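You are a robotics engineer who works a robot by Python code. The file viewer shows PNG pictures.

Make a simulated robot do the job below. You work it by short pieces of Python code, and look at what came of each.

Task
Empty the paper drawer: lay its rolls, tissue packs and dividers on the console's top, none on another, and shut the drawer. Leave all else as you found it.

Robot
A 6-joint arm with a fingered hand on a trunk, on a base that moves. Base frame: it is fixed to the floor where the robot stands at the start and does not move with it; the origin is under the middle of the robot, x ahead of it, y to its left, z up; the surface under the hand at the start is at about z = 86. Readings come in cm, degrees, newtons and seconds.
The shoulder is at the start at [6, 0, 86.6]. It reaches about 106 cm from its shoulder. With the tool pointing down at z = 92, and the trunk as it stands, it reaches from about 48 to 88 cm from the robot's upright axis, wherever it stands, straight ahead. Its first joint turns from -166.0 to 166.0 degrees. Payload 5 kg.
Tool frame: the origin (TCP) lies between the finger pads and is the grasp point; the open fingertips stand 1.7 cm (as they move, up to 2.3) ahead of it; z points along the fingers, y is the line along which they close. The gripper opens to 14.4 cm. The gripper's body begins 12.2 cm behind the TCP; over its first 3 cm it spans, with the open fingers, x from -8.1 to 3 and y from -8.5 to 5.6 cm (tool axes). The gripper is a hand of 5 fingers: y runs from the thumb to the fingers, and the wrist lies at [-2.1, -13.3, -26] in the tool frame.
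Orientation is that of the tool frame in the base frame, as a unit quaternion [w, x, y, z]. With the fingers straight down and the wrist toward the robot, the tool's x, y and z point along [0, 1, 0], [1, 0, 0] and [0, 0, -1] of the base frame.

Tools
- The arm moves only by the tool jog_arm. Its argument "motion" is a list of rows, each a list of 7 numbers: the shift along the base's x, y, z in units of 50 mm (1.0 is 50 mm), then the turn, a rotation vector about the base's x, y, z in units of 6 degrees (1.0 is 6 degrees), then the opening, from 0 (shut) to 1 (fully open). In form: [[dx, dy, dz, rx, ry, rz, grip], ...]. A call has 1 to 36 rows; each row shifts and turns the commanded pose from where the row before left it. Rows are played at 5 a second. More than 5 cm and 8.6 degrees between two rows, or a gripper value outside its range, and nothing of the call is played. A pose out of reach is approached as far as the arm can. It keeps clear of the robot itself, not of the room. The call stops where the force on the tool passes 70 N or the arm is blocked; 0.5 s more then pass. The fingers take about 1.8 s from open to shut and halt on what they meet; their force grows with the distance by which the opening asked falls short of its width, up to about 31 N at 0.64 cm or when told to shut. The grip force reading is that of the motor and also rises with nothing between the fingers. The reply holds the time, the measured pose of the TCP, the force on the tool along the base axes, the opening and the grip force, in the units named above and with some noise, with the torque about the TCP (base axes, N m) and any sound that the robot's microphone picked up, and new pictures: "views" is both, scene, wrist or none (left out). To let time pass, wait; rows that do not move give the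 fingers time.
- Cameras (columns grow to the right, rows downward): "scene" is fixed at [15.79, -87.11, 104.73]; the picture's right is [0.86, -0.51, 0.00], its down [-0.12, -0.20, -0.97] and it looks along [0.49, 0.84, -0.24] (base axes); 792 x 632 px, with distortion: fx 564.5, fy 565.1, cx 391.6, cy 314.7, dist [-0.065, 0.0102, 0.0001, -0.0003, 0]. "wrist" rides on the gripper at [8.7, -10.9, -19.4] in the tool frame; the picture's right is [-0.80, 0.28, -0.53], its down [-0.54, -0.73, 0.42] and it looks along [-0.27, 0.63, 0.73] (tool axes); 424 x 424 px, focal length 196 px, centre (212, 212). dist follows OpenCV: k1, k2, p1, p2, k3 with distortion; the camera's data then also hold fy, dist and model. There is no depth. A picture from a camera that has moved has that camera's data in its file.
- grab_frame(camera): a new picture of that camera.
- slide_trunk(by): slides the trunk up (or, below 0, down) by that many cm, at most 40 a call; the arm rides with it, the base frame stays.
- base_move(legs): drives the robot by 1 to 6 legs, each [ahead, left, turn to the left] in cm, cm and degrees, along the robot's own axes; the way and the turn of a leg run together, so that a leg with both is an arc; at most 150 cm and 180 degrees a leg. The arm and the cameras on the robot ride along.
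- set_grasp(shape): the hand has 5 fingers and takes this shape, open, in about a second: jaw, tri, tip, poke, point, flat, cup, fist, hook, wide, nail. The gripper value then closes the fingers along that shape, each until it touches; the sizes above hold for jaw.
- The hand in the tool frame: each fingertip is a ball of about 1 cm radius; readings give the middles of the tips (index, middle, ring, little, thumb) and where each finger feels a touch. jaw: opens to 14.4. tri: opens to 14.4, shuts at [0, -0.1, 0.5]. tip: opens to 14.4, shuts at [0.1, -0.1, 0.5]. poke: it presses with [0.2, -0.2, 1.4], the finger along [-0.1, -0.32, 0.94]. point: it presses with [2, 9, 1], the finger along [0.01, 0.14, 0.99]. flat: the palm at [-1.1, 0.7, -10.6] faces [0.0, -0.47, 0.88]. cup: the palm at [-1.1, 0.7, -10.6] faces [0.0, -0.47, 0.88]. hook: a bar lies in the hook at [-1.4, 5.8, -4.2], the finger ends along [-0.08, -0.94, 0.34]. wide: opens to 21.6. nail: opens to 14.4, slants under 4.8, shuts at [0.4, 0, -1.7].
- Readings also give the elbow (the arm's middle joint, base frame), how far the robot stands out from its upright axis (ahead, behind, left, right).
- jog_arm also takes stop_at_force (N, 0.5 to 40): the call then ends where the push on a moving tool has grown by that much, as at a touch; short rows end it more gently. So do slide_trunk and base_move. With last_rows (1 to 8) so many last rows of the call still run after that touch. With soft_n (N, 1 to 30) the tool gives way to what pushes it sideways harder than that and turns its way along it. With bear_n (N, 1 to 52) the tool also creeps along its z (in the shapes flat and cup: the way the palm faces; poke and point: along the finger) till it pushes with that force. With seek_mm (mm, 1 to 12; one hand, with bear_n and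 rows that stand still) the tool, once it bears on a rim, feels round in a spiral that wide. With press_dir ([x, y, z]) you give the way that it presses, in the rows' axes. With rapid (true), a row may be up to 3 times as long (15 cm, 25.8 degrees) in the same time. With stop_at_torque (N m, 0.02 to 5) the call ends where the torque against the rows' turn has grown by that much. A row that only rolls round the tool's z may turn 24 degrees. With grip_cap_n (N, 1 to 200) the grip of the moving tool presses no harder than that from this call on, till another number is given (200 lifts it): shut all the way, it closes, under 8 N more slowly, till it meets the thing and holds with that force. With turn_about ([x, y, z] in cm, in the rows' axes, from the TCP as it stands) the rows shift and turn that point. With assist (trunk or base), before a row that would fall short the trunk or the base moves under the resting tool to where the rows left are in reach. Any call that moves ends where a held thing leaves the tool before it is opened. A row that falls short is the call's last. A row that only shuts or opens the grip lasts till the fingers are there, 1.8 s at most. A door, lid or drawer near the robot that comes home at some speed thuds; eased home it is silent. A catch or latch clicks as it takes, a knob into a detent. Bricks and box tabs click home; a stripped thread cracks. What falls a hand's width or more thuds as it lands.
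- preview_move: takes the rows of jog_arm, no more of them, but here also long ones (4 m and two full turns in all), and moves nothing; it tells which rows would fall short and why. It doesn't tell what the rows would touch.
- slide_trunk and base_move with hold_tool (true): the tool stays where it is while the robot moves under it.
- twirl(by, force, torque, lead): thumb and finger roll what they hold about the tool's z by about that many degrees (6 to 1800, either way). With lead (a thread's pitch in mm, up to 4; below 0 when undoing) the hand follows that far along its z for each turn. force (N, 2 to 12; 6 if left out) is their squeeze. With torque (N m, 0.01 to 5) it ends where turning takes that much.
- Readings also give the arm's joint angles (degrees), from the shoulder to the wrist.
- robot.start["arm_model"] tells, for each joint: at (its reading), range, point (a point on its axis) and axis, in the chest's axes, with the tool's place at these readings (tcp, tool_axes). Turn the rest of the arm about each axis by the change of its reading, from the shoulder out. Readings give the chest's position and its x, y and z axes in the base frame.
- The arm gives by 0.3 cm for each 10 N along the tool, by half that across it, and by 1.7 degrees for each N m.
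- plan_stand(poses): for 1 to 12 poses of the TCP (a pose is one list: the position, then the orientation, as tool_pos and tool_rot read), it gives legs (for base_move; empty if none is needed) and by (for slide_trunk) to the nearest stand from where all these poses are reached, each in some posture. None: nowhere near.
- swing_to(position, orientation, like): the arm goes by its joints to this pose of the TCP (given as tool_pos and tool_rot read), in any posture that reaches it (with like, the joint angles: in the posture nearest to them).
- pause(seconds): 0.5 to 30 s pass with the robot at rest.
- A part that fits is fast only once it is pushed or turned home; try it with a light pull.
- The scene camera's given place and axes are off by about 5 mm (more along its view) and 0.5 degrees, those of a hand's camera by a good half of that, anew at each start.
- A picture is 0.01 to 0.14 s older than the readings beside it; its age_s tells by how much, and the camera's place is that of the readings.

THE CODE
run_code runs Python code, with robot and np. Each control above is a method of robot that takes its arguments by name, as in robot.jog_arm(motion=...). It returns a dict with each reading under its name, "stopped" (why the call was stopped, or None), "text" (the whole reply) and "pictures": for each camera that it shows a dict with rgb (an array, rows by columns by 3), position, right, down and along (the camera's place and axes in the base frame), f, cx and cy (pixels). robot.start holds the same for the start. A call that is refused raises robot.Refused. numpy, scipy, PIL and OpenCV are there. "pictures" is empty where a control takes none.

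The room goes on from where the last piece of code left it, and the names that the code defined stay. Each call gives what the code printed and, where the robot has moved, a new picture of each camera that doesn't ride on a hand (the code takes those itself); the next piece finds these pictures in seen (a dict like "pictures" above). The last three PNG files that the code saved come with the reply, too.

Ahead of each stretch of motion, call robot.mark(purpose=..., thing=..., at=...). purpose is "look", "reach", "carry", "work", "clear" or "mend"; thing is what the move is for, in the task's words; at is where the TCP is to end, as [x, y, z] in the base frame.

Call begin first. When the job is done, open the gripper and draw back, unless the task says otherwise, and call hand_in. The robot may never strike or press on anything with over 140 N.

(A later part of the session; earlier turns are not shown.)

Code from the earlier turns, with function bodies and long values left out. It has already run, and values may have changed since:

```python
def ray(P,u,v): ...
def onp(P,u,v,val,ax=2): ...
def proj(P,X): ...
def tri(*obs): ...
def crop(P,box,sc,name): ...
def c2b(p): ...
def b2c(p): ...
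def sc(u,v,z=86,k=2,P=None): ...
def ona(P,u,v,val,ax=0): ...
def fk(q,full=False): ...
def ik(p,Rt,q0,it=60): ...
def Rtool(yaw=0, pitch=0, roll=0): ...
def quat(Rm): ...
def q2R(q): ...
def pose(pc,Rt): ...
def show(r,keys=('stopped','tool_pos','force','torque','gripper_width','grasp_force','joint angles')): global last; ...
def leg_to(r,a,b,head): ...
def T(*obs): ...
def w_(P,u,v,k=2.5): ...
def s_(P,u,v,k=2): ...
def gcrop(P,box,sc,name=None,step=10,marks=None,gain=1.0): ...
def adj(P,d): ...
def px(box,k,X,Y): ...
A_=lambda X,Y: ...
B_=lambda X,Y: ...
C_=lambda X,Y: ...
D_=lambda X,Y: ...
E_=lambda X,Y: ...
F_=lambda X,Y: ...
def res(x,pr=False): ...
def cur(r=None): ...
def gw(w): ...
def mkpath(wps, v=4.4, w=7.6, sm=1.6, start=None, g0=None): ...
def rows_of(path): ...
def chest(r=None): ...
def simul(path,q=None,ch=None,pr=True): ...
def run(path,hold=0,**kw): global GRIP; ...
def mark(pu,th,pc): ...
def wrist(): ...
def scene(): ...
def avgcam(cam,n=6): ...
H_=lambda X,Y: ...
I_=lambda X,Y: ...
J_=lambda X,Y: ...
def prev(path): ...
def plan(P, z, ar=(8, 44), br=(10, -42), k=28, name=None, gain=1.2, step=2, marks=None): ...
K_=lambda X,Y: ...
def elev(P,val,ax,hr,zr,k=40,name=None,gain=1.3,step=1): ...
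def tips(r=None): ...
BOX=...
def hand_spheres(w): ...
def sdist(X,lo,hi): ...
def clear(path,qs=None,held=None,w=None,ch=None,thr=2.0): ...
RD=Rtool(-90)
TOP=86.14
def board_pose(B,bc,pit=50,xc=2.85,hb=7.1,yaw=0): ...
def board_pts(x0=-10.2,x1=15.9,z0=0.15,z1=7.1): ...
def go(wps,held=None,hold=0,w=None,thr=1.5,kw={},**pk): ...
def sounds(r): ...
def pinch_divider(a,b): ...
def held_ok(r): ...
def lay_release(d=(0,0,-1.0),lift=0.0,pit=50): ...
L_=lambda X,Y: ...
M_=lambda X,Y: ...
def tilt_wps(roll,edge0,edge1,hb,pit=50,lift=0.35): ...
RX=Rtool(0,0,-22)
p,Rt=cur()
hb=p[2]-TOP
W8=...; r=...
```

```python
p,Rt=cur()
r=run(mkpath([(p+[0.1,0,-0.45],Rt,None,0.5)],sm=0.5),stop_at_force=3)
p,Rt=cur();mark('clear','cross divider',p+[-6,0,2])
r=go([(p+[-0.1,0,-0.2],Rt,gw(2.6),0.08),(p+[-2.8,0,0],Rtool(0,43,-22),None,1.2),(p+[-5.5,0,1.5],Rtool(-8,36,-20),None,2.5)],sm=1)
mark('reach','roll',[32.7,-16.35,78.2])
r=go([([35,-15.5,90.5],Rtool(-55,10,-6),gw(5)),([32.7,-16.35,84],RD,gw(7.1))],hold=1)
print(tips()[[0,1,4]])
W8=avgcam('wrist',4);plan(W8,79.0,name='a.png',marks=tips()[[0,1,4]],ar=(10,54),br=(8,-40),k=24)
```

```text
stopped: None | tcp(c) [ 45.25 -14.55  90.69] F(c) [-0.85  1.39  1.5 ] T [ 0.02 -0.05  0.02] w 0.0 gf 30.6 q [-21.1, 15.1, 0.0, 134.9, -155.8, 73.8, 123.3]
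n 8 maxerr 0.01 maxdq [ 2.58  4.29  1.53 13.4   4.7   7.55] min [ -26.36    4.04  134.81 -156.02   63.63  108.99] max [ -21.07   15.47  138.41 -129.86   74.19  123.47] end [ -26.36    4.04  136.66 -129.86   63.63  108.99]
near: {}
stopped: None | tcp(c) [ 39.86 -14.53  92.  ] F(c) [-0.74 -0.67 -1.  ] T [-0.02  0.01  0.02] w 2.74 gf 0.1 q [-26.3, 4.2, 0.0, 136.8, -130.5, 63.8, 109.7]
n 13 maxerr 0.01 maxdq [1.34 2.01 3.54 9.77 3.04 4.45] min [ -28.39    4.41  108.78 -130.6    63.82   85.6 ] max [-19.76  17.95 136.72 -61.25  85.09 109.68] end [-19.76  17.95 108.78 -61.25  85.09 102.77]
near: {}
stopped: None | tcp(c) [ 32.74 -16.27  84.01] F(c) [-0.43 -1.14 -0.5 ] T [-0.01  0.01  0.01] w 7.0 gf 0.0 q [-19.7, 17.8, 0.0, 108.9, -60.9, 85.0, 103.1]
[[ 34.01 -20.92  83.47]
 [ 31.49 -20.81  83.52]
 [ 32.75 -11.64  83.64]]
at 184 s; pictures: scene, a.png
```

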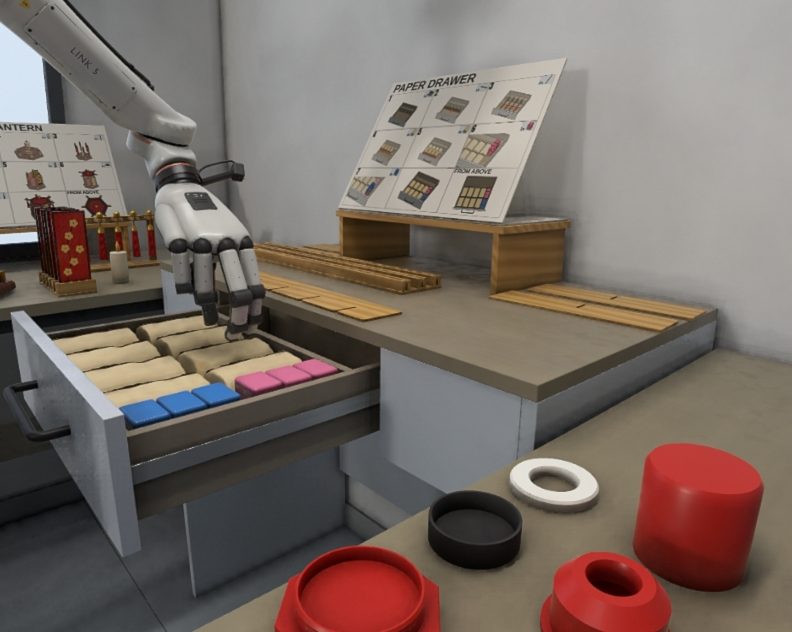

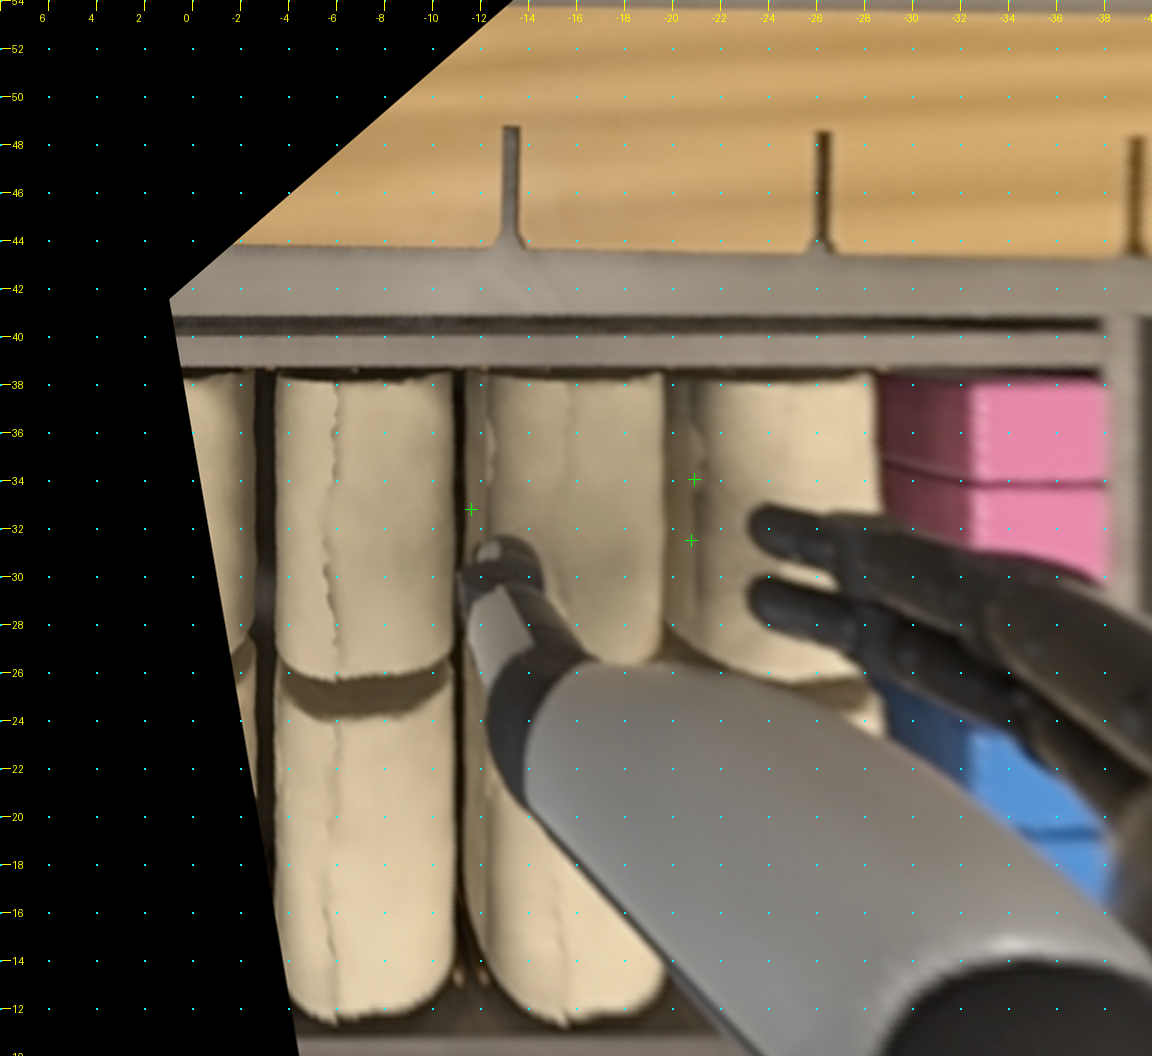

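```python
r=run(mkpath([([32.7,-16.35,81],RD,None,2),([32.7,-16.35,77.7],RD,gw(6.8),0.5)],sm=0.5),stop_at_force=14);print(tips()[[0,1,4]],r.get('touch'))
r=robot.jog_arm(motion=[[0,0,0,0,0,0,0]]*2,grip_cap_n=12);GRIP=0;show(r);print(r['fingertips'],r.get('touch'))
p,Rt=cur();zg=p[2]
mark('carry','roll',[61.5,-55.6,91.5])
r=run(mkpath([(p+[0,0,2],Rt,0,1.2),(p+[-0.3,0,9],Rt,0,2.5)],sm=0.5));print(r['fingertips'],r.get('touch'));sounds(r)
S8=avgcam('scene',4);gcrop(S8,(60,240,380,430),4.5,'b.png',20,gain=1.3)
```

```text
stopped: None | tcp(c) [ 32.73 -16.5   78.02] F(c) [-0.16  1.25  8.3 ] T [-0.36  0.05 -0.05] w 6.78 gf 0.0 q [-19.8, 23.5, 0.0, 110.8, -60.8, 77.7, 110.5]
[[ 33.96 -20.93  77.51]
 [ 31.55 -20.91  77.42]
 [ 32.68 -11.92  77.47]] None
stopped: None | tcp(c) [ 32.72 -16.43  77.98] F(c) [-0.33 -0.65  7.  ] T [-0.23  0.03 -0.03] w 5.2 gf 0.1 q [-19.8, 23.5, 0.0, 110.8, -60.7, 77.5, 110.5]
[[1.28, 3.56, 0.66], [-1.19, 3.39, 0.62], [-3.47, -1.04, -7.91], [-5.24, -1.17, -8.69], [0.0, -4.33, 0.43]] None
stopped: None | tcp(c) [ 32.49 -16.4   86.6 ] F(c) [ 0.   0.  -0.6] T [-0.01  0.    0.  ] w 3.47 gf 12.1 q [-19.7, 15.1, 0.0, 108.3, -61.7, 88.0, 99.4]
[[1.26, 2.31, 0.59], [-1.12, 2.29, 0.55], [-3.44, -0.92, -9.03], [-5.14, -0.89, -9.8], [0.07, -3.54, 0.33]] None
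at 192 s; pictures: scene, b.png
```

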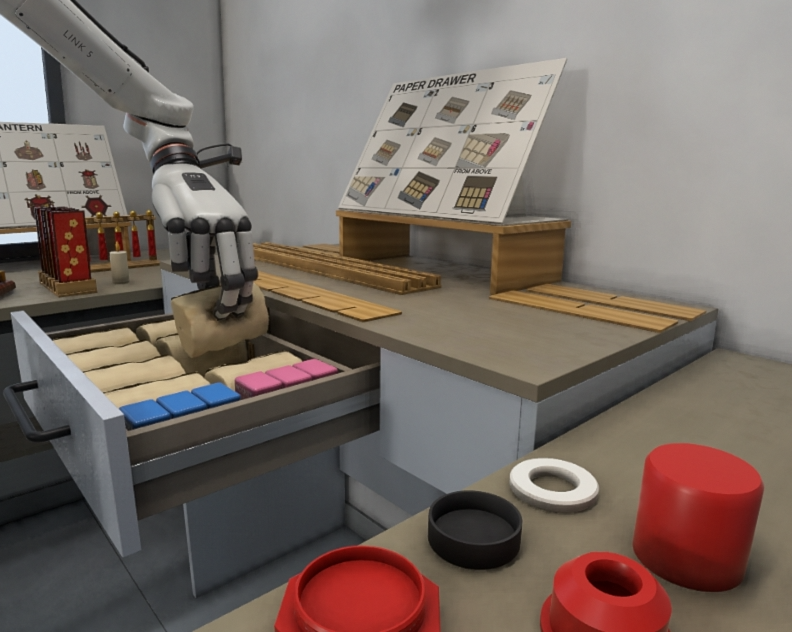

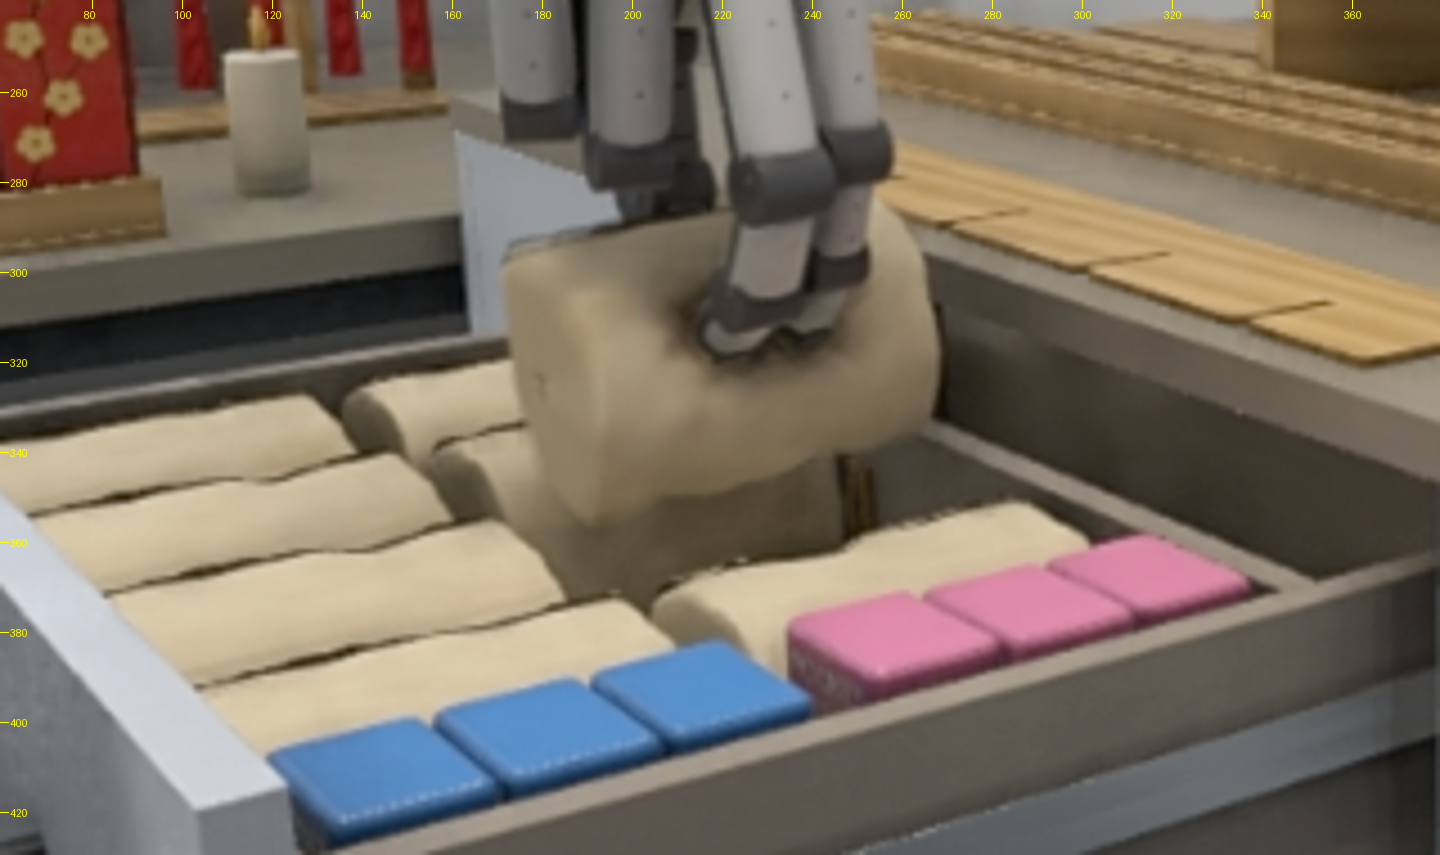

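```python
N_=lambda X,Y:px((60,240),4.5,X,Y)
for b in (-19,-20): print(b,ona(S8,*N_(597,525),b,1),ona(S8,*N_(925,425),b,1),ona(S8,*N_(760,485),b,1))
def roll_pts(hb=6.2): return np.array([[x,y,z] for x in (-6,0,6) for y in (-4,4) for z in (hb-7.8,hb)])
RPl=Rtool(0,8)
r=go([([32.5,-16.6,96.5],RD,0),([50,-42,98.5],Rtool(-35,5),None),([60.8,-55.4,97],RPl,None),([60.8,-55.4,93.6],RPl,None,2)],held=roll_pts(),hold=1)
print(r['fingertips'])
S8=avgcam('scene',4);p,Rt=cur();elev(S8,p[1]-6,1,(50,72),(84,100),50,'b.png');W8=avgcam('wrist',3);gcrop(W8,(0,0,424,424),2.5,'w.png',20)
```

```text
-19 [ 26.64 -19.    80.9 ] [ 37.7  -19.    81.95] [ 31.89 -19.    81.09]
-20 [ 26.24 -20.    81.24] [ 37.14 -20.    82.28] [ 31.42 -20.    81.43]
n 18 maxerr 0.02 maxdq [ 5.08  8.76 13.45 14.51  9.38 20.37] min [-19.76   7.75  43.89 -66.29  36.36 -60.47] max [ 32.07  50.49 108.35  16.17  99.03  99.54] end [ 32.07  50.49  46.37  16.17  55.04 -60.47]
near: {'part/held': (0.6, 'held', 0), 'top/held': (0.8, 'held', 18)}
stopped: None | tcp(c) [ 60.69 -55.46  93.67] F(c) [-0.34  0.37 -1.3 ] T [-0.   -0.01  0.  ] w 1.42 gf 11.7 q [32.1, 50.1, 0.0, 46.5, 16.3, 55.5, -60.5]
[[1.11, 1.21, 0.46], [-1.14, 1.27, 0.68], [-3.52, -0.66, -9.29], [-5.26, -0.76, -9.98], [0.08, -2.77, 0.46]]
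at 204 s; pictures: scene, b.png, w.png
```

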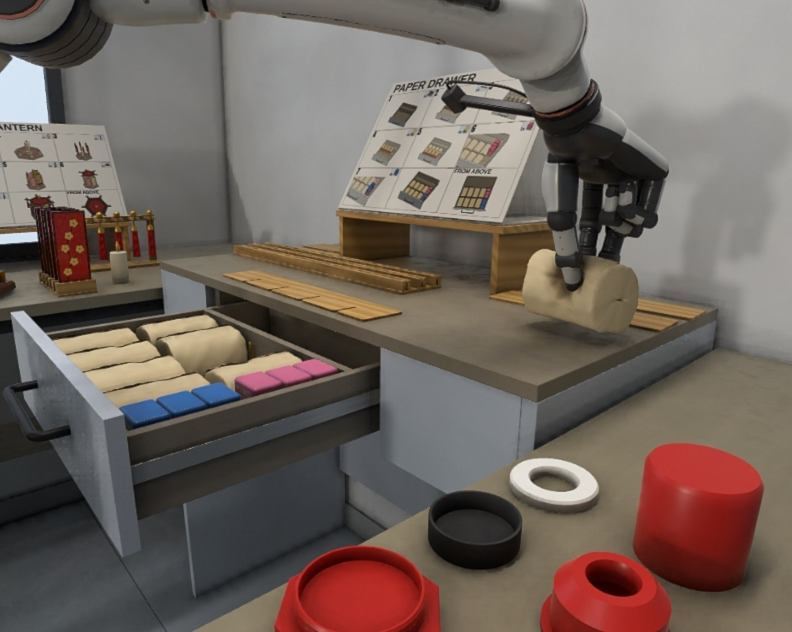

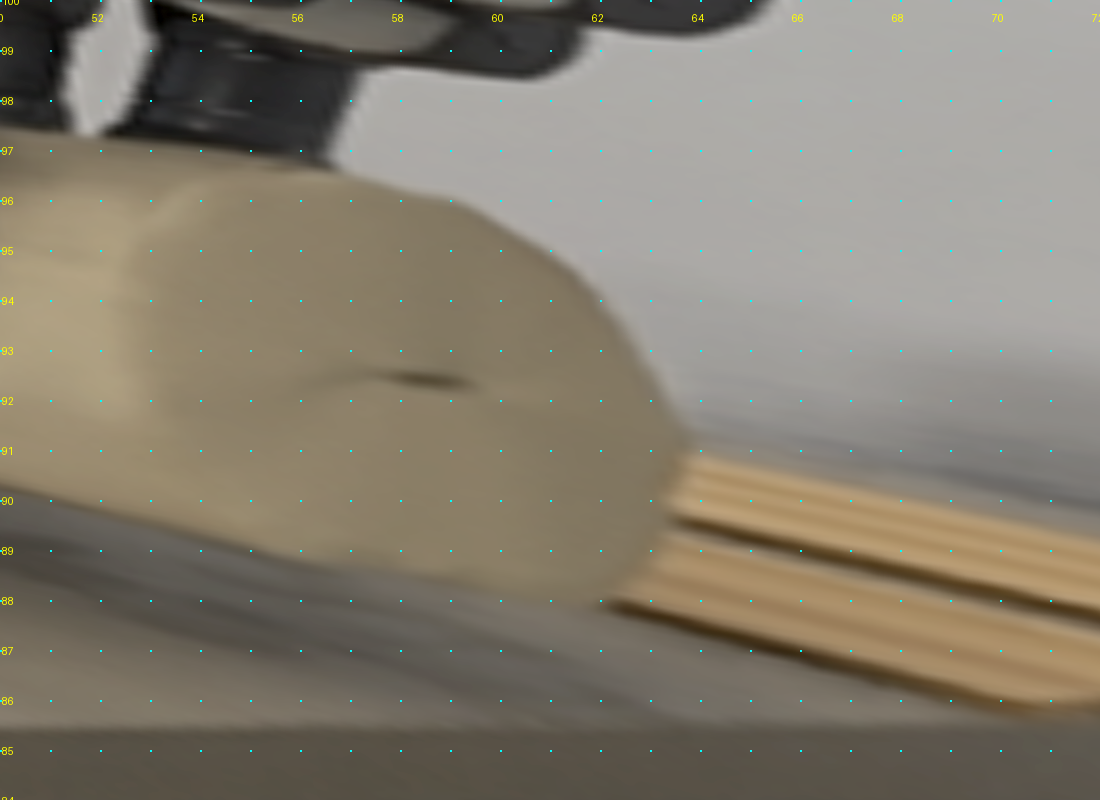

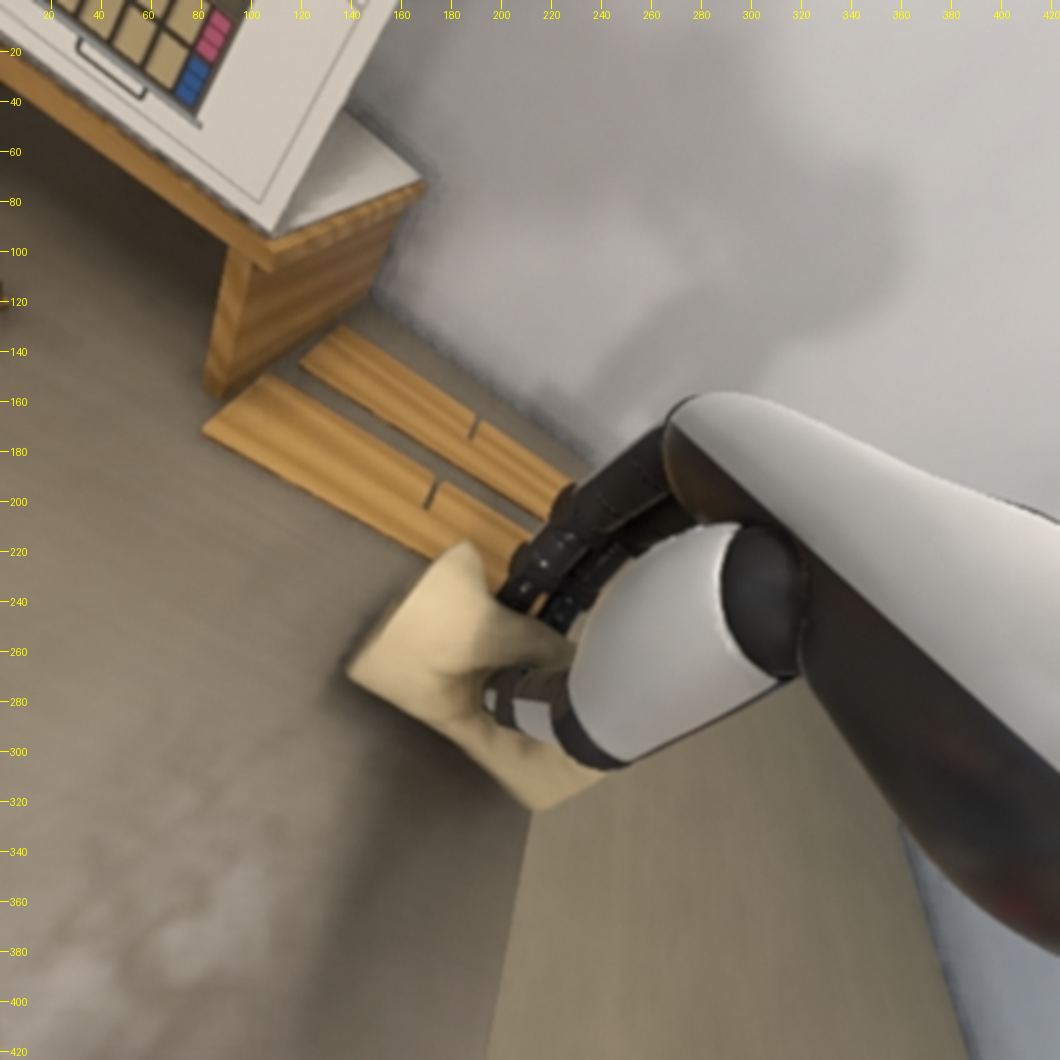

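```python
p,Rt=cur()
r=run(mkpath([([61.7,-55.2,92.3],RPl,gw(2.0),1.2),([61.7,-55.2,91.3],RPl,None,0.5)],sm=0.5,g0=gw(1.5)),stop_at_force=4)
p,Rt=cur();mark('clear','roll',p+[0,0,7])
r=go([(p+[0,0,0.2],Rt,gw(8.2),0.06),(p+[-0.4,0,5.5],Rt,None,2.0),(p+[-5,4,7.5],Rtool(-10,8),None)],sm=1)
S8=avgcam('scene',4);gcrop(S8,(420,200,760,400),4.5,'b.png',20);W8=avgcam('wrist',3);plan(W8,90,name='a.png',ar=(44,78),br=(-34,-68),k=26)
```

```text
stopped: stopped in row 4: the force on the tool changed by as much as was asked; the commanded pose now lies on the row's line, as far along as the tool got | tcp(c) [ 61.59 -55.1   92.1 ] F(c) [-0.86 -0.75  2.8 ] T [-0.02  0.02  0.02] w 1.97 gf 12.0 q [31.3, 51.7, 0.0, 46.0, 16.2, 53.6, -59.9]
n 9 maxerr 0.00 maxdq [ 1.67 10.93 16.18  1.85  9.36  8.98] min [ 28.41  32.7   42.14   9.07  45.08 -59.73] max [ 31.34  51.66  66.81  16.11  58.39 -41.43] end [ 28.41  32.7   66.81   9.07  45.08 -41.43]
near: {}
stopped: None | tcp(c) [ 56.68 -51.02  99.5 ] F(c) [-0.69  0.13 -1.1 ] T [ 0.01  0.03 -0.01] w 7.96 gf 0.0 q [28.6, 32.8, 0.0, 67.2, 10.4, 44.5, -42.2]
at 214 s; pictures: scene, b.png, a.png
```

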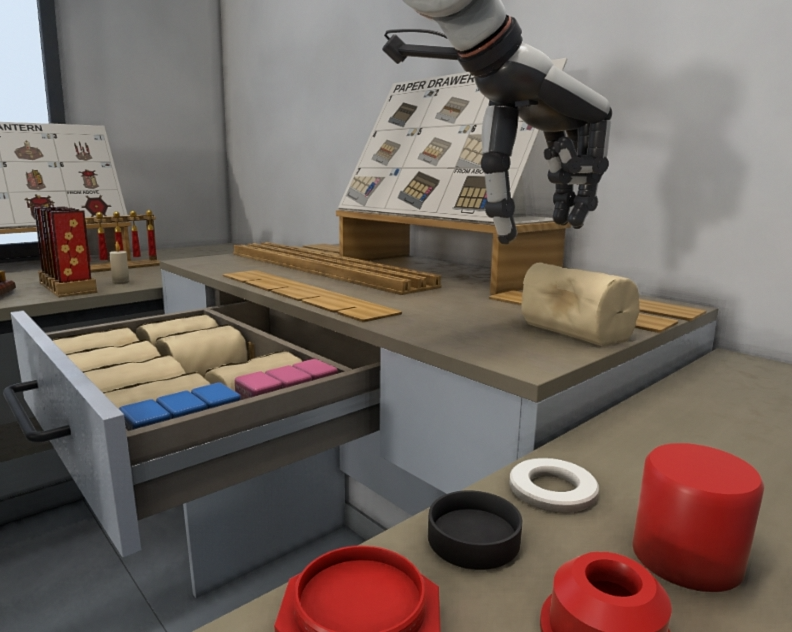

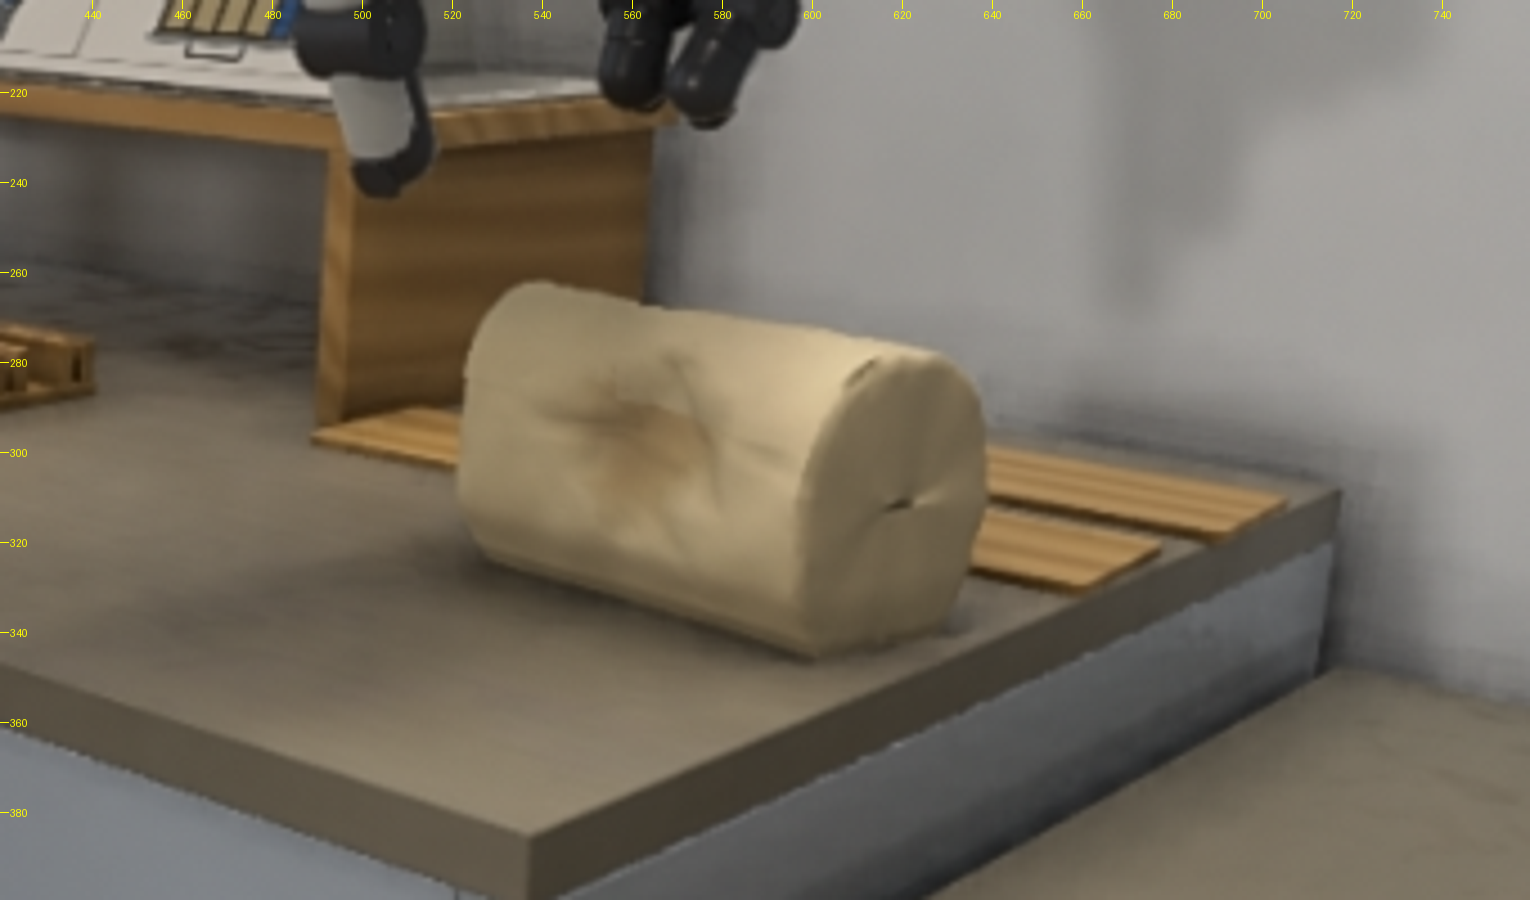

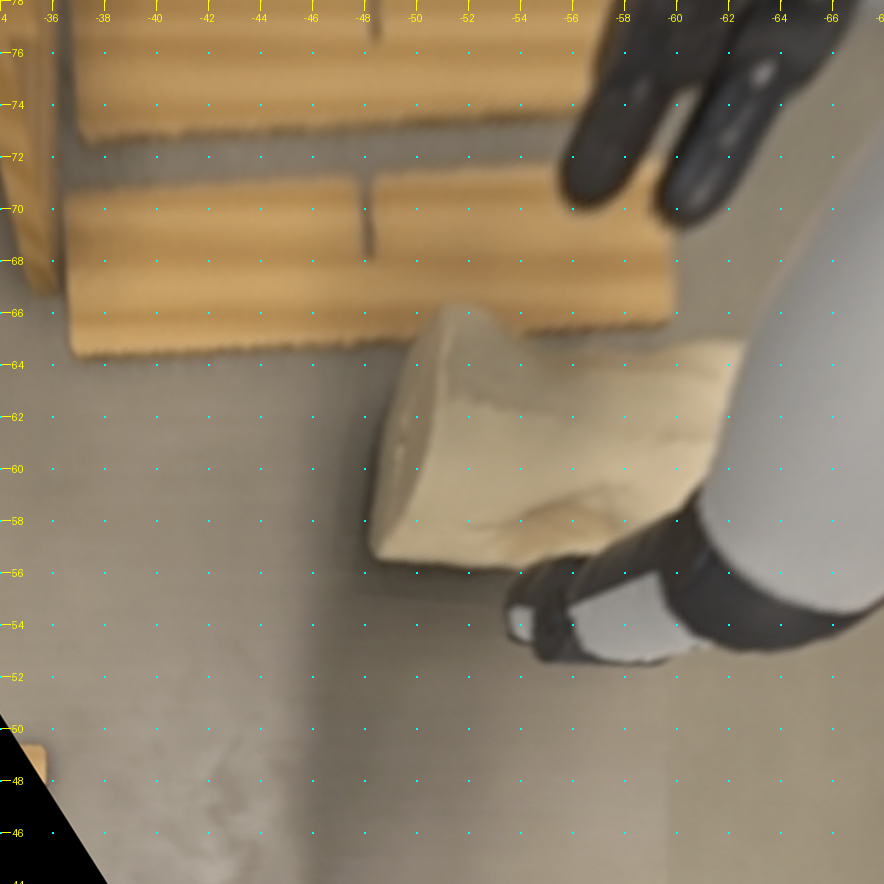

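```python
def grab_roll(a,b,Rt,z=77.7,w0=6.8,w1=4.7,up=83.5):
    ax=Rt[:,2]
    r=run(mkpath([([a,b,81],Rt,None,2),([a,b,z],Rt,gw(w0),0.5)],sm=0.5),stop_at_force=12);print(tips()[[0,1,4]])
    r=robot.jog_arm(motion=[[0,0,0,0,0,0,gw(w1)]]*4,grip_cap_n=9);globals()['GRIP']=gw(w1);show(r);print(r['fingertips'],r.get('touch'))
    return r
mark('reach','roll',[19.3,-16.35,77.8])
r=go([([40,-35,98],Rtool(-40,3),None),([21.5,-18,88],Rtool(-85),gw(7.1)),([19.3,-16.3,83.3],RD,None)],hold=1)
W8=avgcam('wrist',3);plan(W8,79.0,name='a.png',marks=tips()[[0,1,4]],ar=(10,42),br=(8,-40),k=24)
r=grab_roll(19.3,-16.3,RD)
p,Rt=cur();mark('carry','roll',[61.5,-42,91.8])
r=go([(p+[0,0,2],Rt,None,1.2),(p+[0.6,0,9],Rt,None,2.5)],sm=0.5);print(r['fingertips'])
S8=avgcam('scene',3);gcrop(S8,(40,240,360,430),4.5,'b.png',20,gain=1.3)
```

```text
n 15 maxerr 0.02 maxdq [ 5.33  6.44  9.27 11.96  7.37 17.01] min [-27.04  -5.23  67.   -64.17  34.57 -41.98] max [ 28.51  32.76 131.27  10.08  84.89 111.81] end [-27.04   1.19 131.27 -58.75  83.37 111.81]
near: {'front': (0.7, 'h25', 15)}
stopped: None | tcp(c) [ 19.25 -16.41  83.24] F(c) [-0.29  0.06 -0.4 ] T [-0.   -0.02  0.01] w 7.17 gf 0.0 q [-26.5, 1.1, 0.0, 131.5, -58.5, 83.0, 111.2]
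stopped: None | tcp(c) [ 19.52 -16.34  78.1 ] F(c) [ 0.75 -0.35  8.3 ] T [-0.31  0.04 -0.04] w 6.87 gf 0.1 q [-26.9, 8.0, 0.0, 133.0, -58.2, 74.7, 120.6]
[[ 20.69 -20.7   77.62]
 [ 18.35 -20.78  77.64]
 [ 19.55 -11.91  77.66]]
stopped: None | tcp(c) [ 19.51 -16.38  77.89] F(c) [-0.04 -0.2   4.9 ] T [-0.22  0.07 -0.03] w 5.01 gf 9.1 q [-26.9, 8.2, 0.0, 133.0, -58.2, 74.5, 120.8]
[[1.18, 3.53, 0.58], [-1.18, 3.51, 0.51], [-3.46, -0.9, -8.85], [-5.08, -0.89, -9.74], [-0.01, -3.29, 0.41]] None
n 5 maxerr 0.02 maxdq [0.15 2.68 1.51 0.76 3.99 4.  ] min [-26.77  -1.38 128.48 -60.39  74.22 106.4 ] max [-26.36   8.25 133.13 -58.2   88.58 120.92] end [-26.36  -1.38 128.48 -60.39  88.58 106.4 ]
near: {'front': (0.5, 'h23', 0), 'fwall': (-0.5, 'h25', 1)}
stopped: None | tcp(c) [ 20.14 -16.28  86.81] F(c) [ 0.53  0.1  -1.5 ] T [-0.03 -0.01  0.02] w 4.63 gf 0.9 q [-26.2, -1.4, 0.0, 128.6, -59.9, 88.1, 106.4]
[[1.22, 3.34, 0.54], [-1.21, 3.56, 0.64], [-3.64, -0.88, -8.51], [-5.1, -1.15, -9.4], [0.02, -3.63, 0.5]]
at 225 s; pictures: scene, a.png, b.png
```

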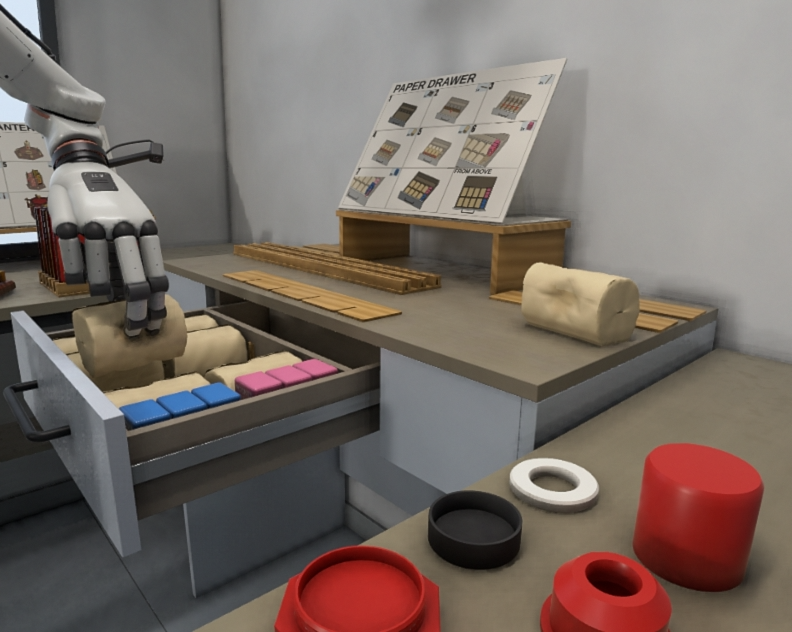

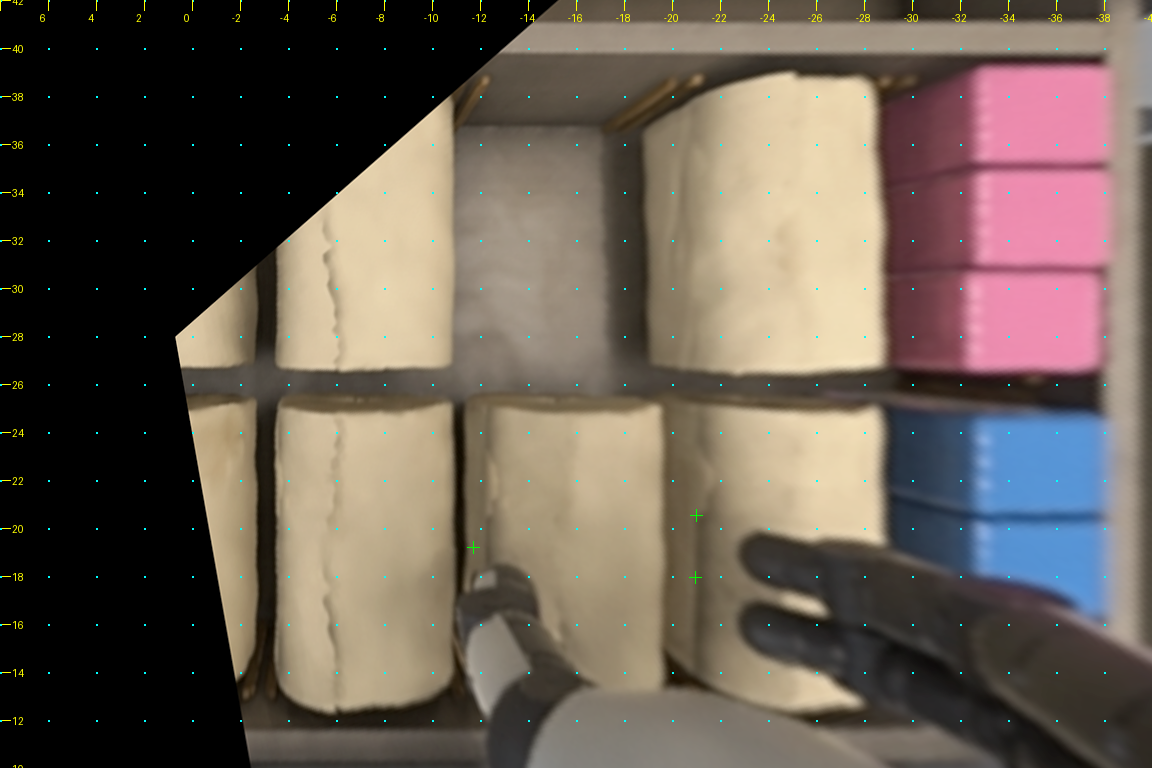

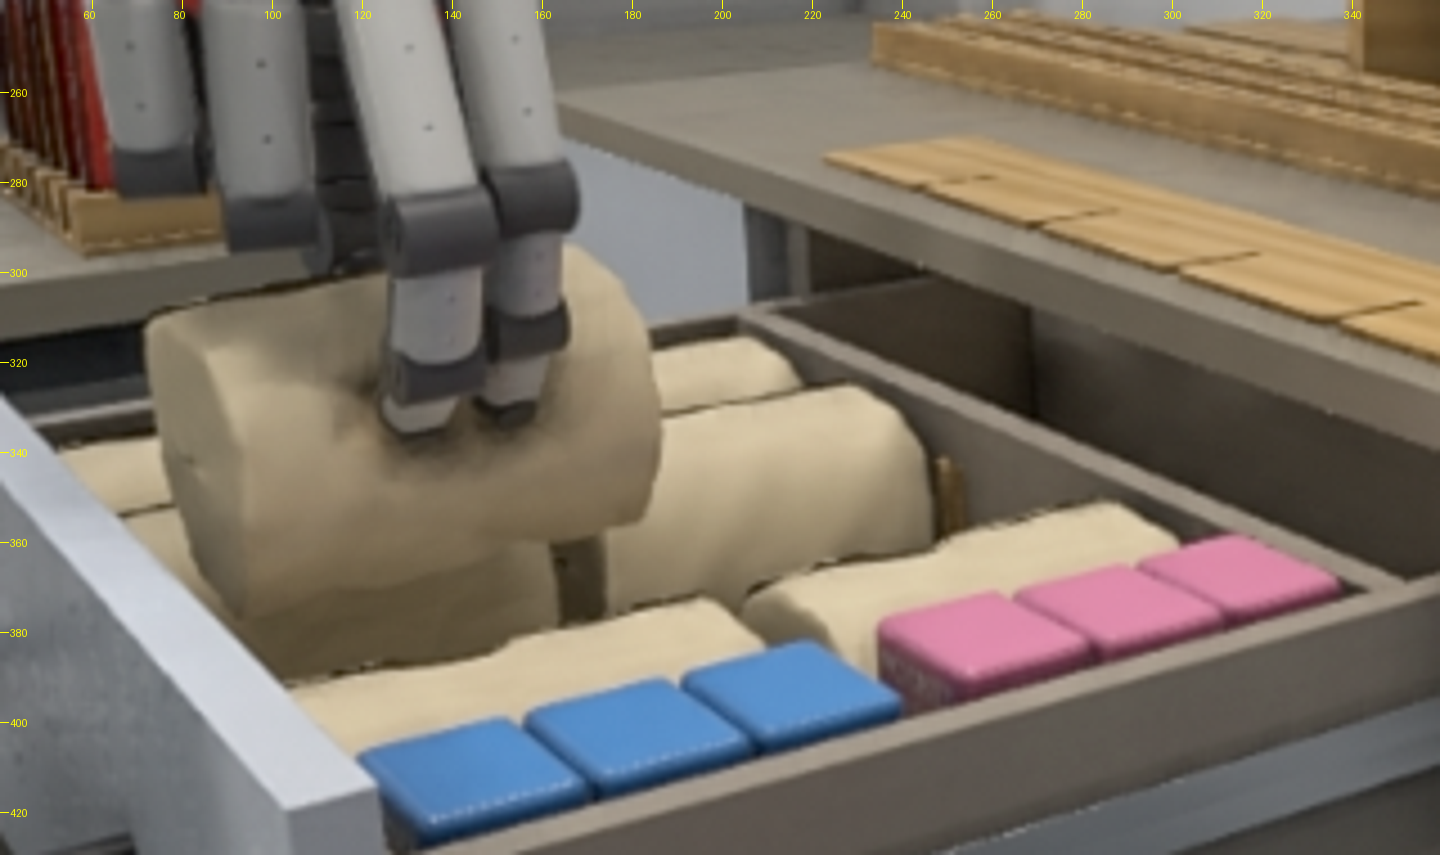

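```python
def set_roll(p,Rt,w=8.0,zlow=91.3,away=(0,0,5.5),shift=(0,0,0)):
    r=run(mkpath([([p[0],p[1],zlow],Rt,None,0.5)],sm=0.5),stop_at_force=3)
    q,Rt=cur();mark('clear','roll',q+np.array(away))
    r=go([(q+np.array(shift)+[0,0,0.1],Rt,gw(w),0.05+np.linalg.norm(shift)/3),(q+np.array(shift)+np.array(away),Rt,None,2.0)],sm=1)
    return r
R0_=Rtool(0)
r=go([([23,-17,93.5],RD,None),([33,-24,97.5],Rtool(-70),None),([54,-39,98],Rtool(-10),None),([60.8,-42.1,96.5],R0_,None),([60.8,-42.1,93.2],R0_,None,2)],held=roll_pts(5.8),hold=1)
print(r['fingertips'])
W8=avgcam('wrist',3);plan(W8,90,name='a.png',ar=(44,78),br=(-24,-64),k=26);S8=avgcam('scene',3);gcrop(S8,(380,180,720,400),4.5,'b.png',20)
```

```text
n 18 maxerr 0.01 maxdq [ 4.45  8.69 12.32 10.43  7.99 16.75] min [-26.18  -2.67  53.92 -64.56  43.23 -43.3 ] max [ 20.92  43.4  128.46   2.64  95.07 106.25] end [ 20.92  43.4   55.95   2.64  54.6  -43.3 ]
near: {'fwall/held': (1.2, 'held', 0), 'top/held': (1.3, 'held', 18)}
stopped: None | tcp(c) [ 60.62 -42.31  93.22] F(c) [0.19 0.47 0.5 ] T [-0.04 -0.02 -0.02] w 4.62 gf 0.8 q [21.1, 42.6, 0.0, 57.1, 3.2, 53.9, -43.6]
[[1.24, 3.36, 0.61], [-1.21, 3.56, 0.64], [-3.49, -0.98, -8.13], [-5.06, -1.28, -8.83], [0.02, -3.74, 0.46]]
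at 230 s; pictures: scene, a.png, b.png
```

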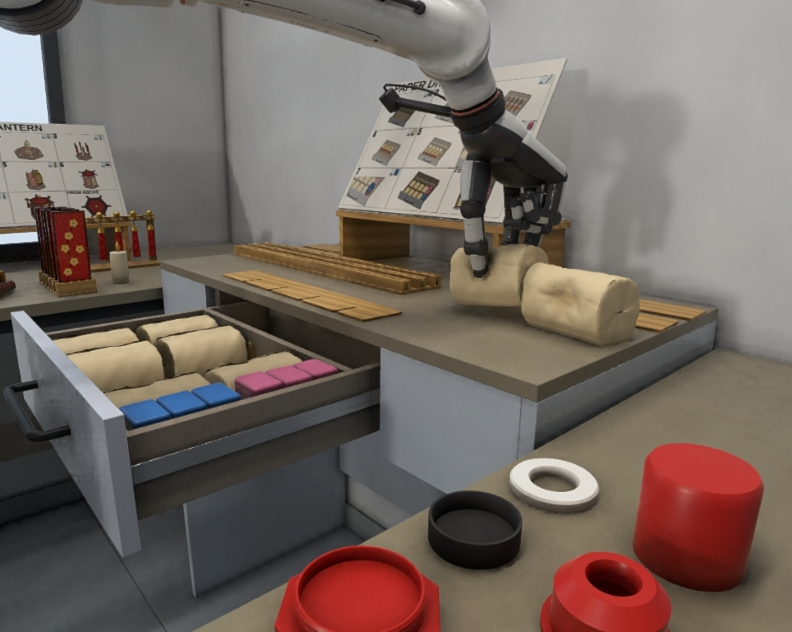

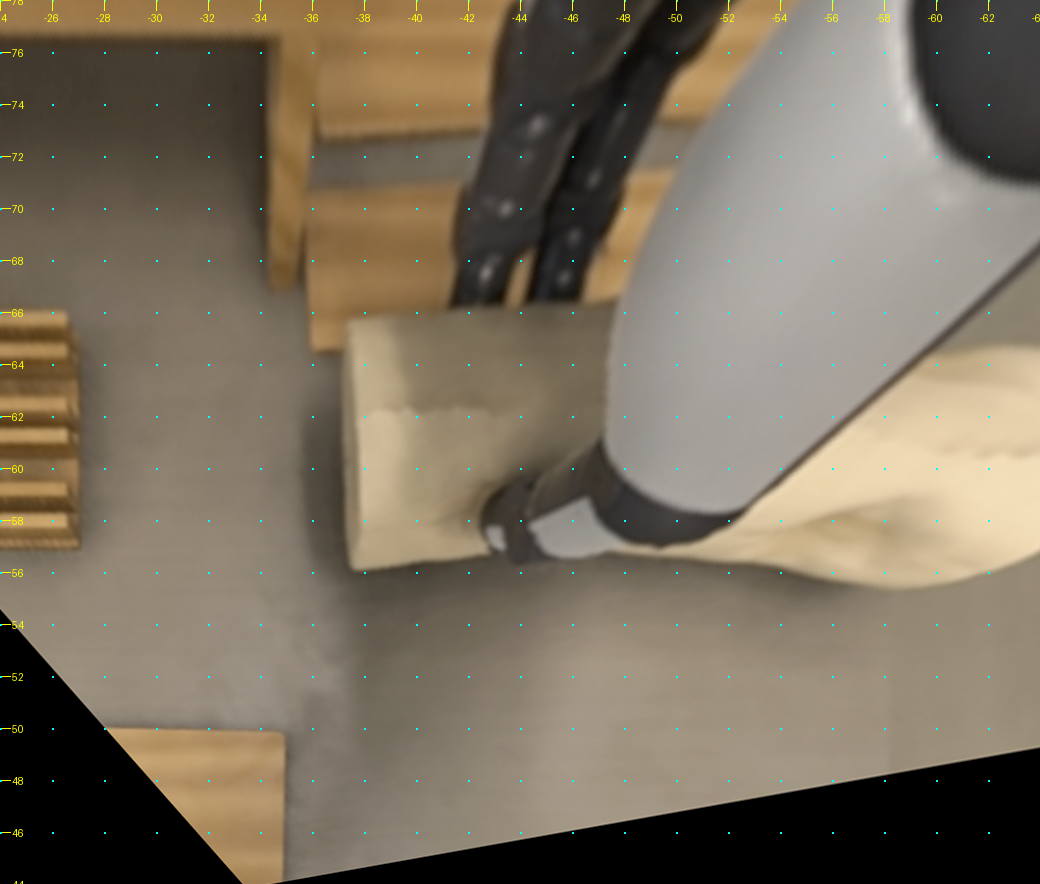

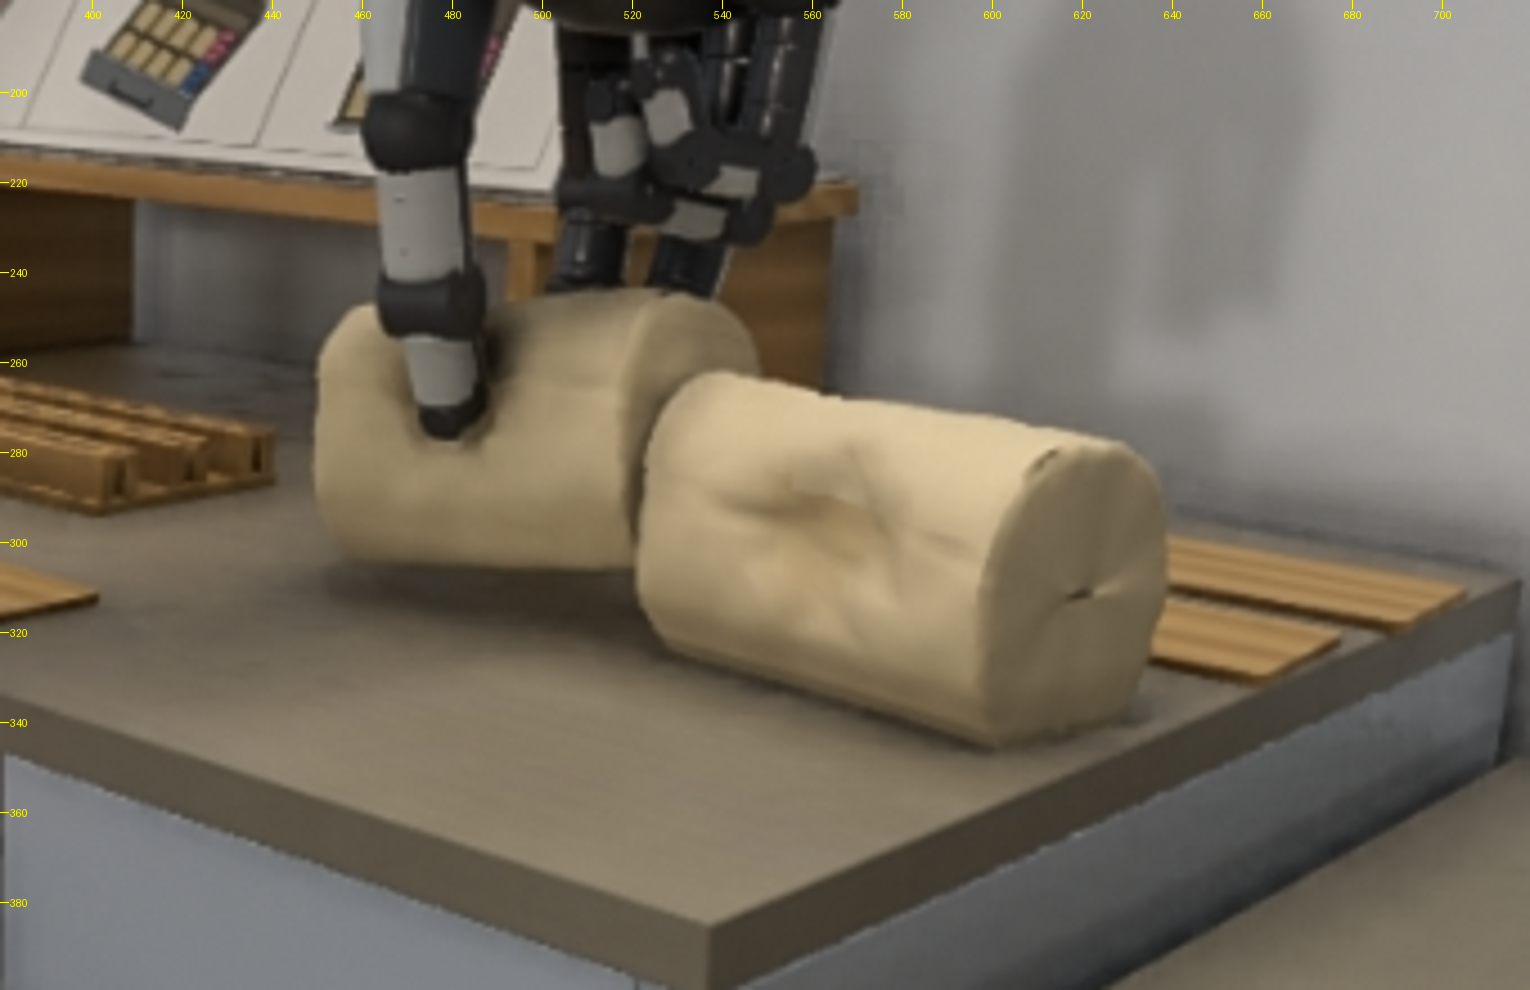

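```python
r=run(mkpath([([60.9,-41.0,93.0],R0_,None,1.0)],sm=0.3))
r=set_roll([60.9,-41.0],R0_,zlow=91.4)
W8=avgcam('wrist',3);plan(W8,90,name='a.png',ar=(44,78),br=(-24,-64),k=26)
R20=Rtool(-90,20)
mark('reach','roll',[32.7,-25.2,78.3])
r=go([([52,-37,99],Rtool(-20,4),None),([35,-26,91],Rtool(-80,17),gw(7.2)),([32.7,-24.9,84.5],R20,gw(6.9))],hold=1)
print(tips()[[0,1,4]])
W8=avgcam('wrist',3);plan(W8,79.0,name='b.png',marks=tips()[[0,1,4]],ar=(10,42),br=(-4,-40),k=28)
S8=avgcam('scene',3);gcrop(S8,(380,200,720,400),4.5,'c.png',20)
```

```text
stopped: None | tcp(c) [ 60.91 -40.85  93.06] F(c) [-0.28  0.16 -0.6 ] T [0.   0.02 0.03] w 4.62 gf 0.5 q [19.9, 42.1, 0.0, 58.2, 2.9, 52.9, -42.0]
stopped: stopped in row 4: the force on the tool changed by as much as was asked; the commanded pose now lies on the row's line, as far along as the tool got | tcp(c) [ 61.   -40.97  91.79] F(c) [-0.55  0.82  1.3 ] T [ 0.01 -0.04  0.01] w 4.64 gf 0.6 q [19.9, 42.7, 0.0, 58.8, 2.9, 51.8, -41.9]
n 6 maxerr 0.01 maxdq [0.   0.26 2.47 1.48 2.97 0.07] min [ 19.76  42.16  51.91  -1.59  51.88 -41.64] max [ 19.76  42.72  58.64   2.69  60.27 -41.5 ] end [ 19.76  42.16  51.91  -1.59  60.27 -41.53]
near: {}
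stopped: None | tcp(c) [ 60.95 -40.93  97.25] F(c) [1.   0.42 0.3 ] T [ 0.01 -0.01  0.02] w 7.79 gf 0.0 q [19.8, 42.2, 0.0, 51.9, -1.5, 60.3, -41.7]
n 14 maxerr 0.02 maxdq [ 4.28  8.71 13.25 16.    9.14 21.87] min [-19.49   7.83  52.15 -82.9   37.31 -41.52] max [ 19.75  42.04 112.53  -1.52  95.83 107.36] end [-19.49  22.64 111.11 -82.4   95.83 107.36]
near: {}
stopped: None | tcp(c) [ 32.61 -25.04  84.52] F(c) [ 0.41 -0.49  0.2 ] T [-0.03  0.03 -0.03] w 6.9 gf 0.1 q [-19.1, 22.5, 0.0, 111.6, -82.3, 95.0, 107.7]
[[ 33.82 -29.34  85.39]
 [ 31.35 -29.52  85.62]
 [ 32.55 -20.82  82.63]]
at 239 s; pictures: scene, a.png, b.png, c.png
```

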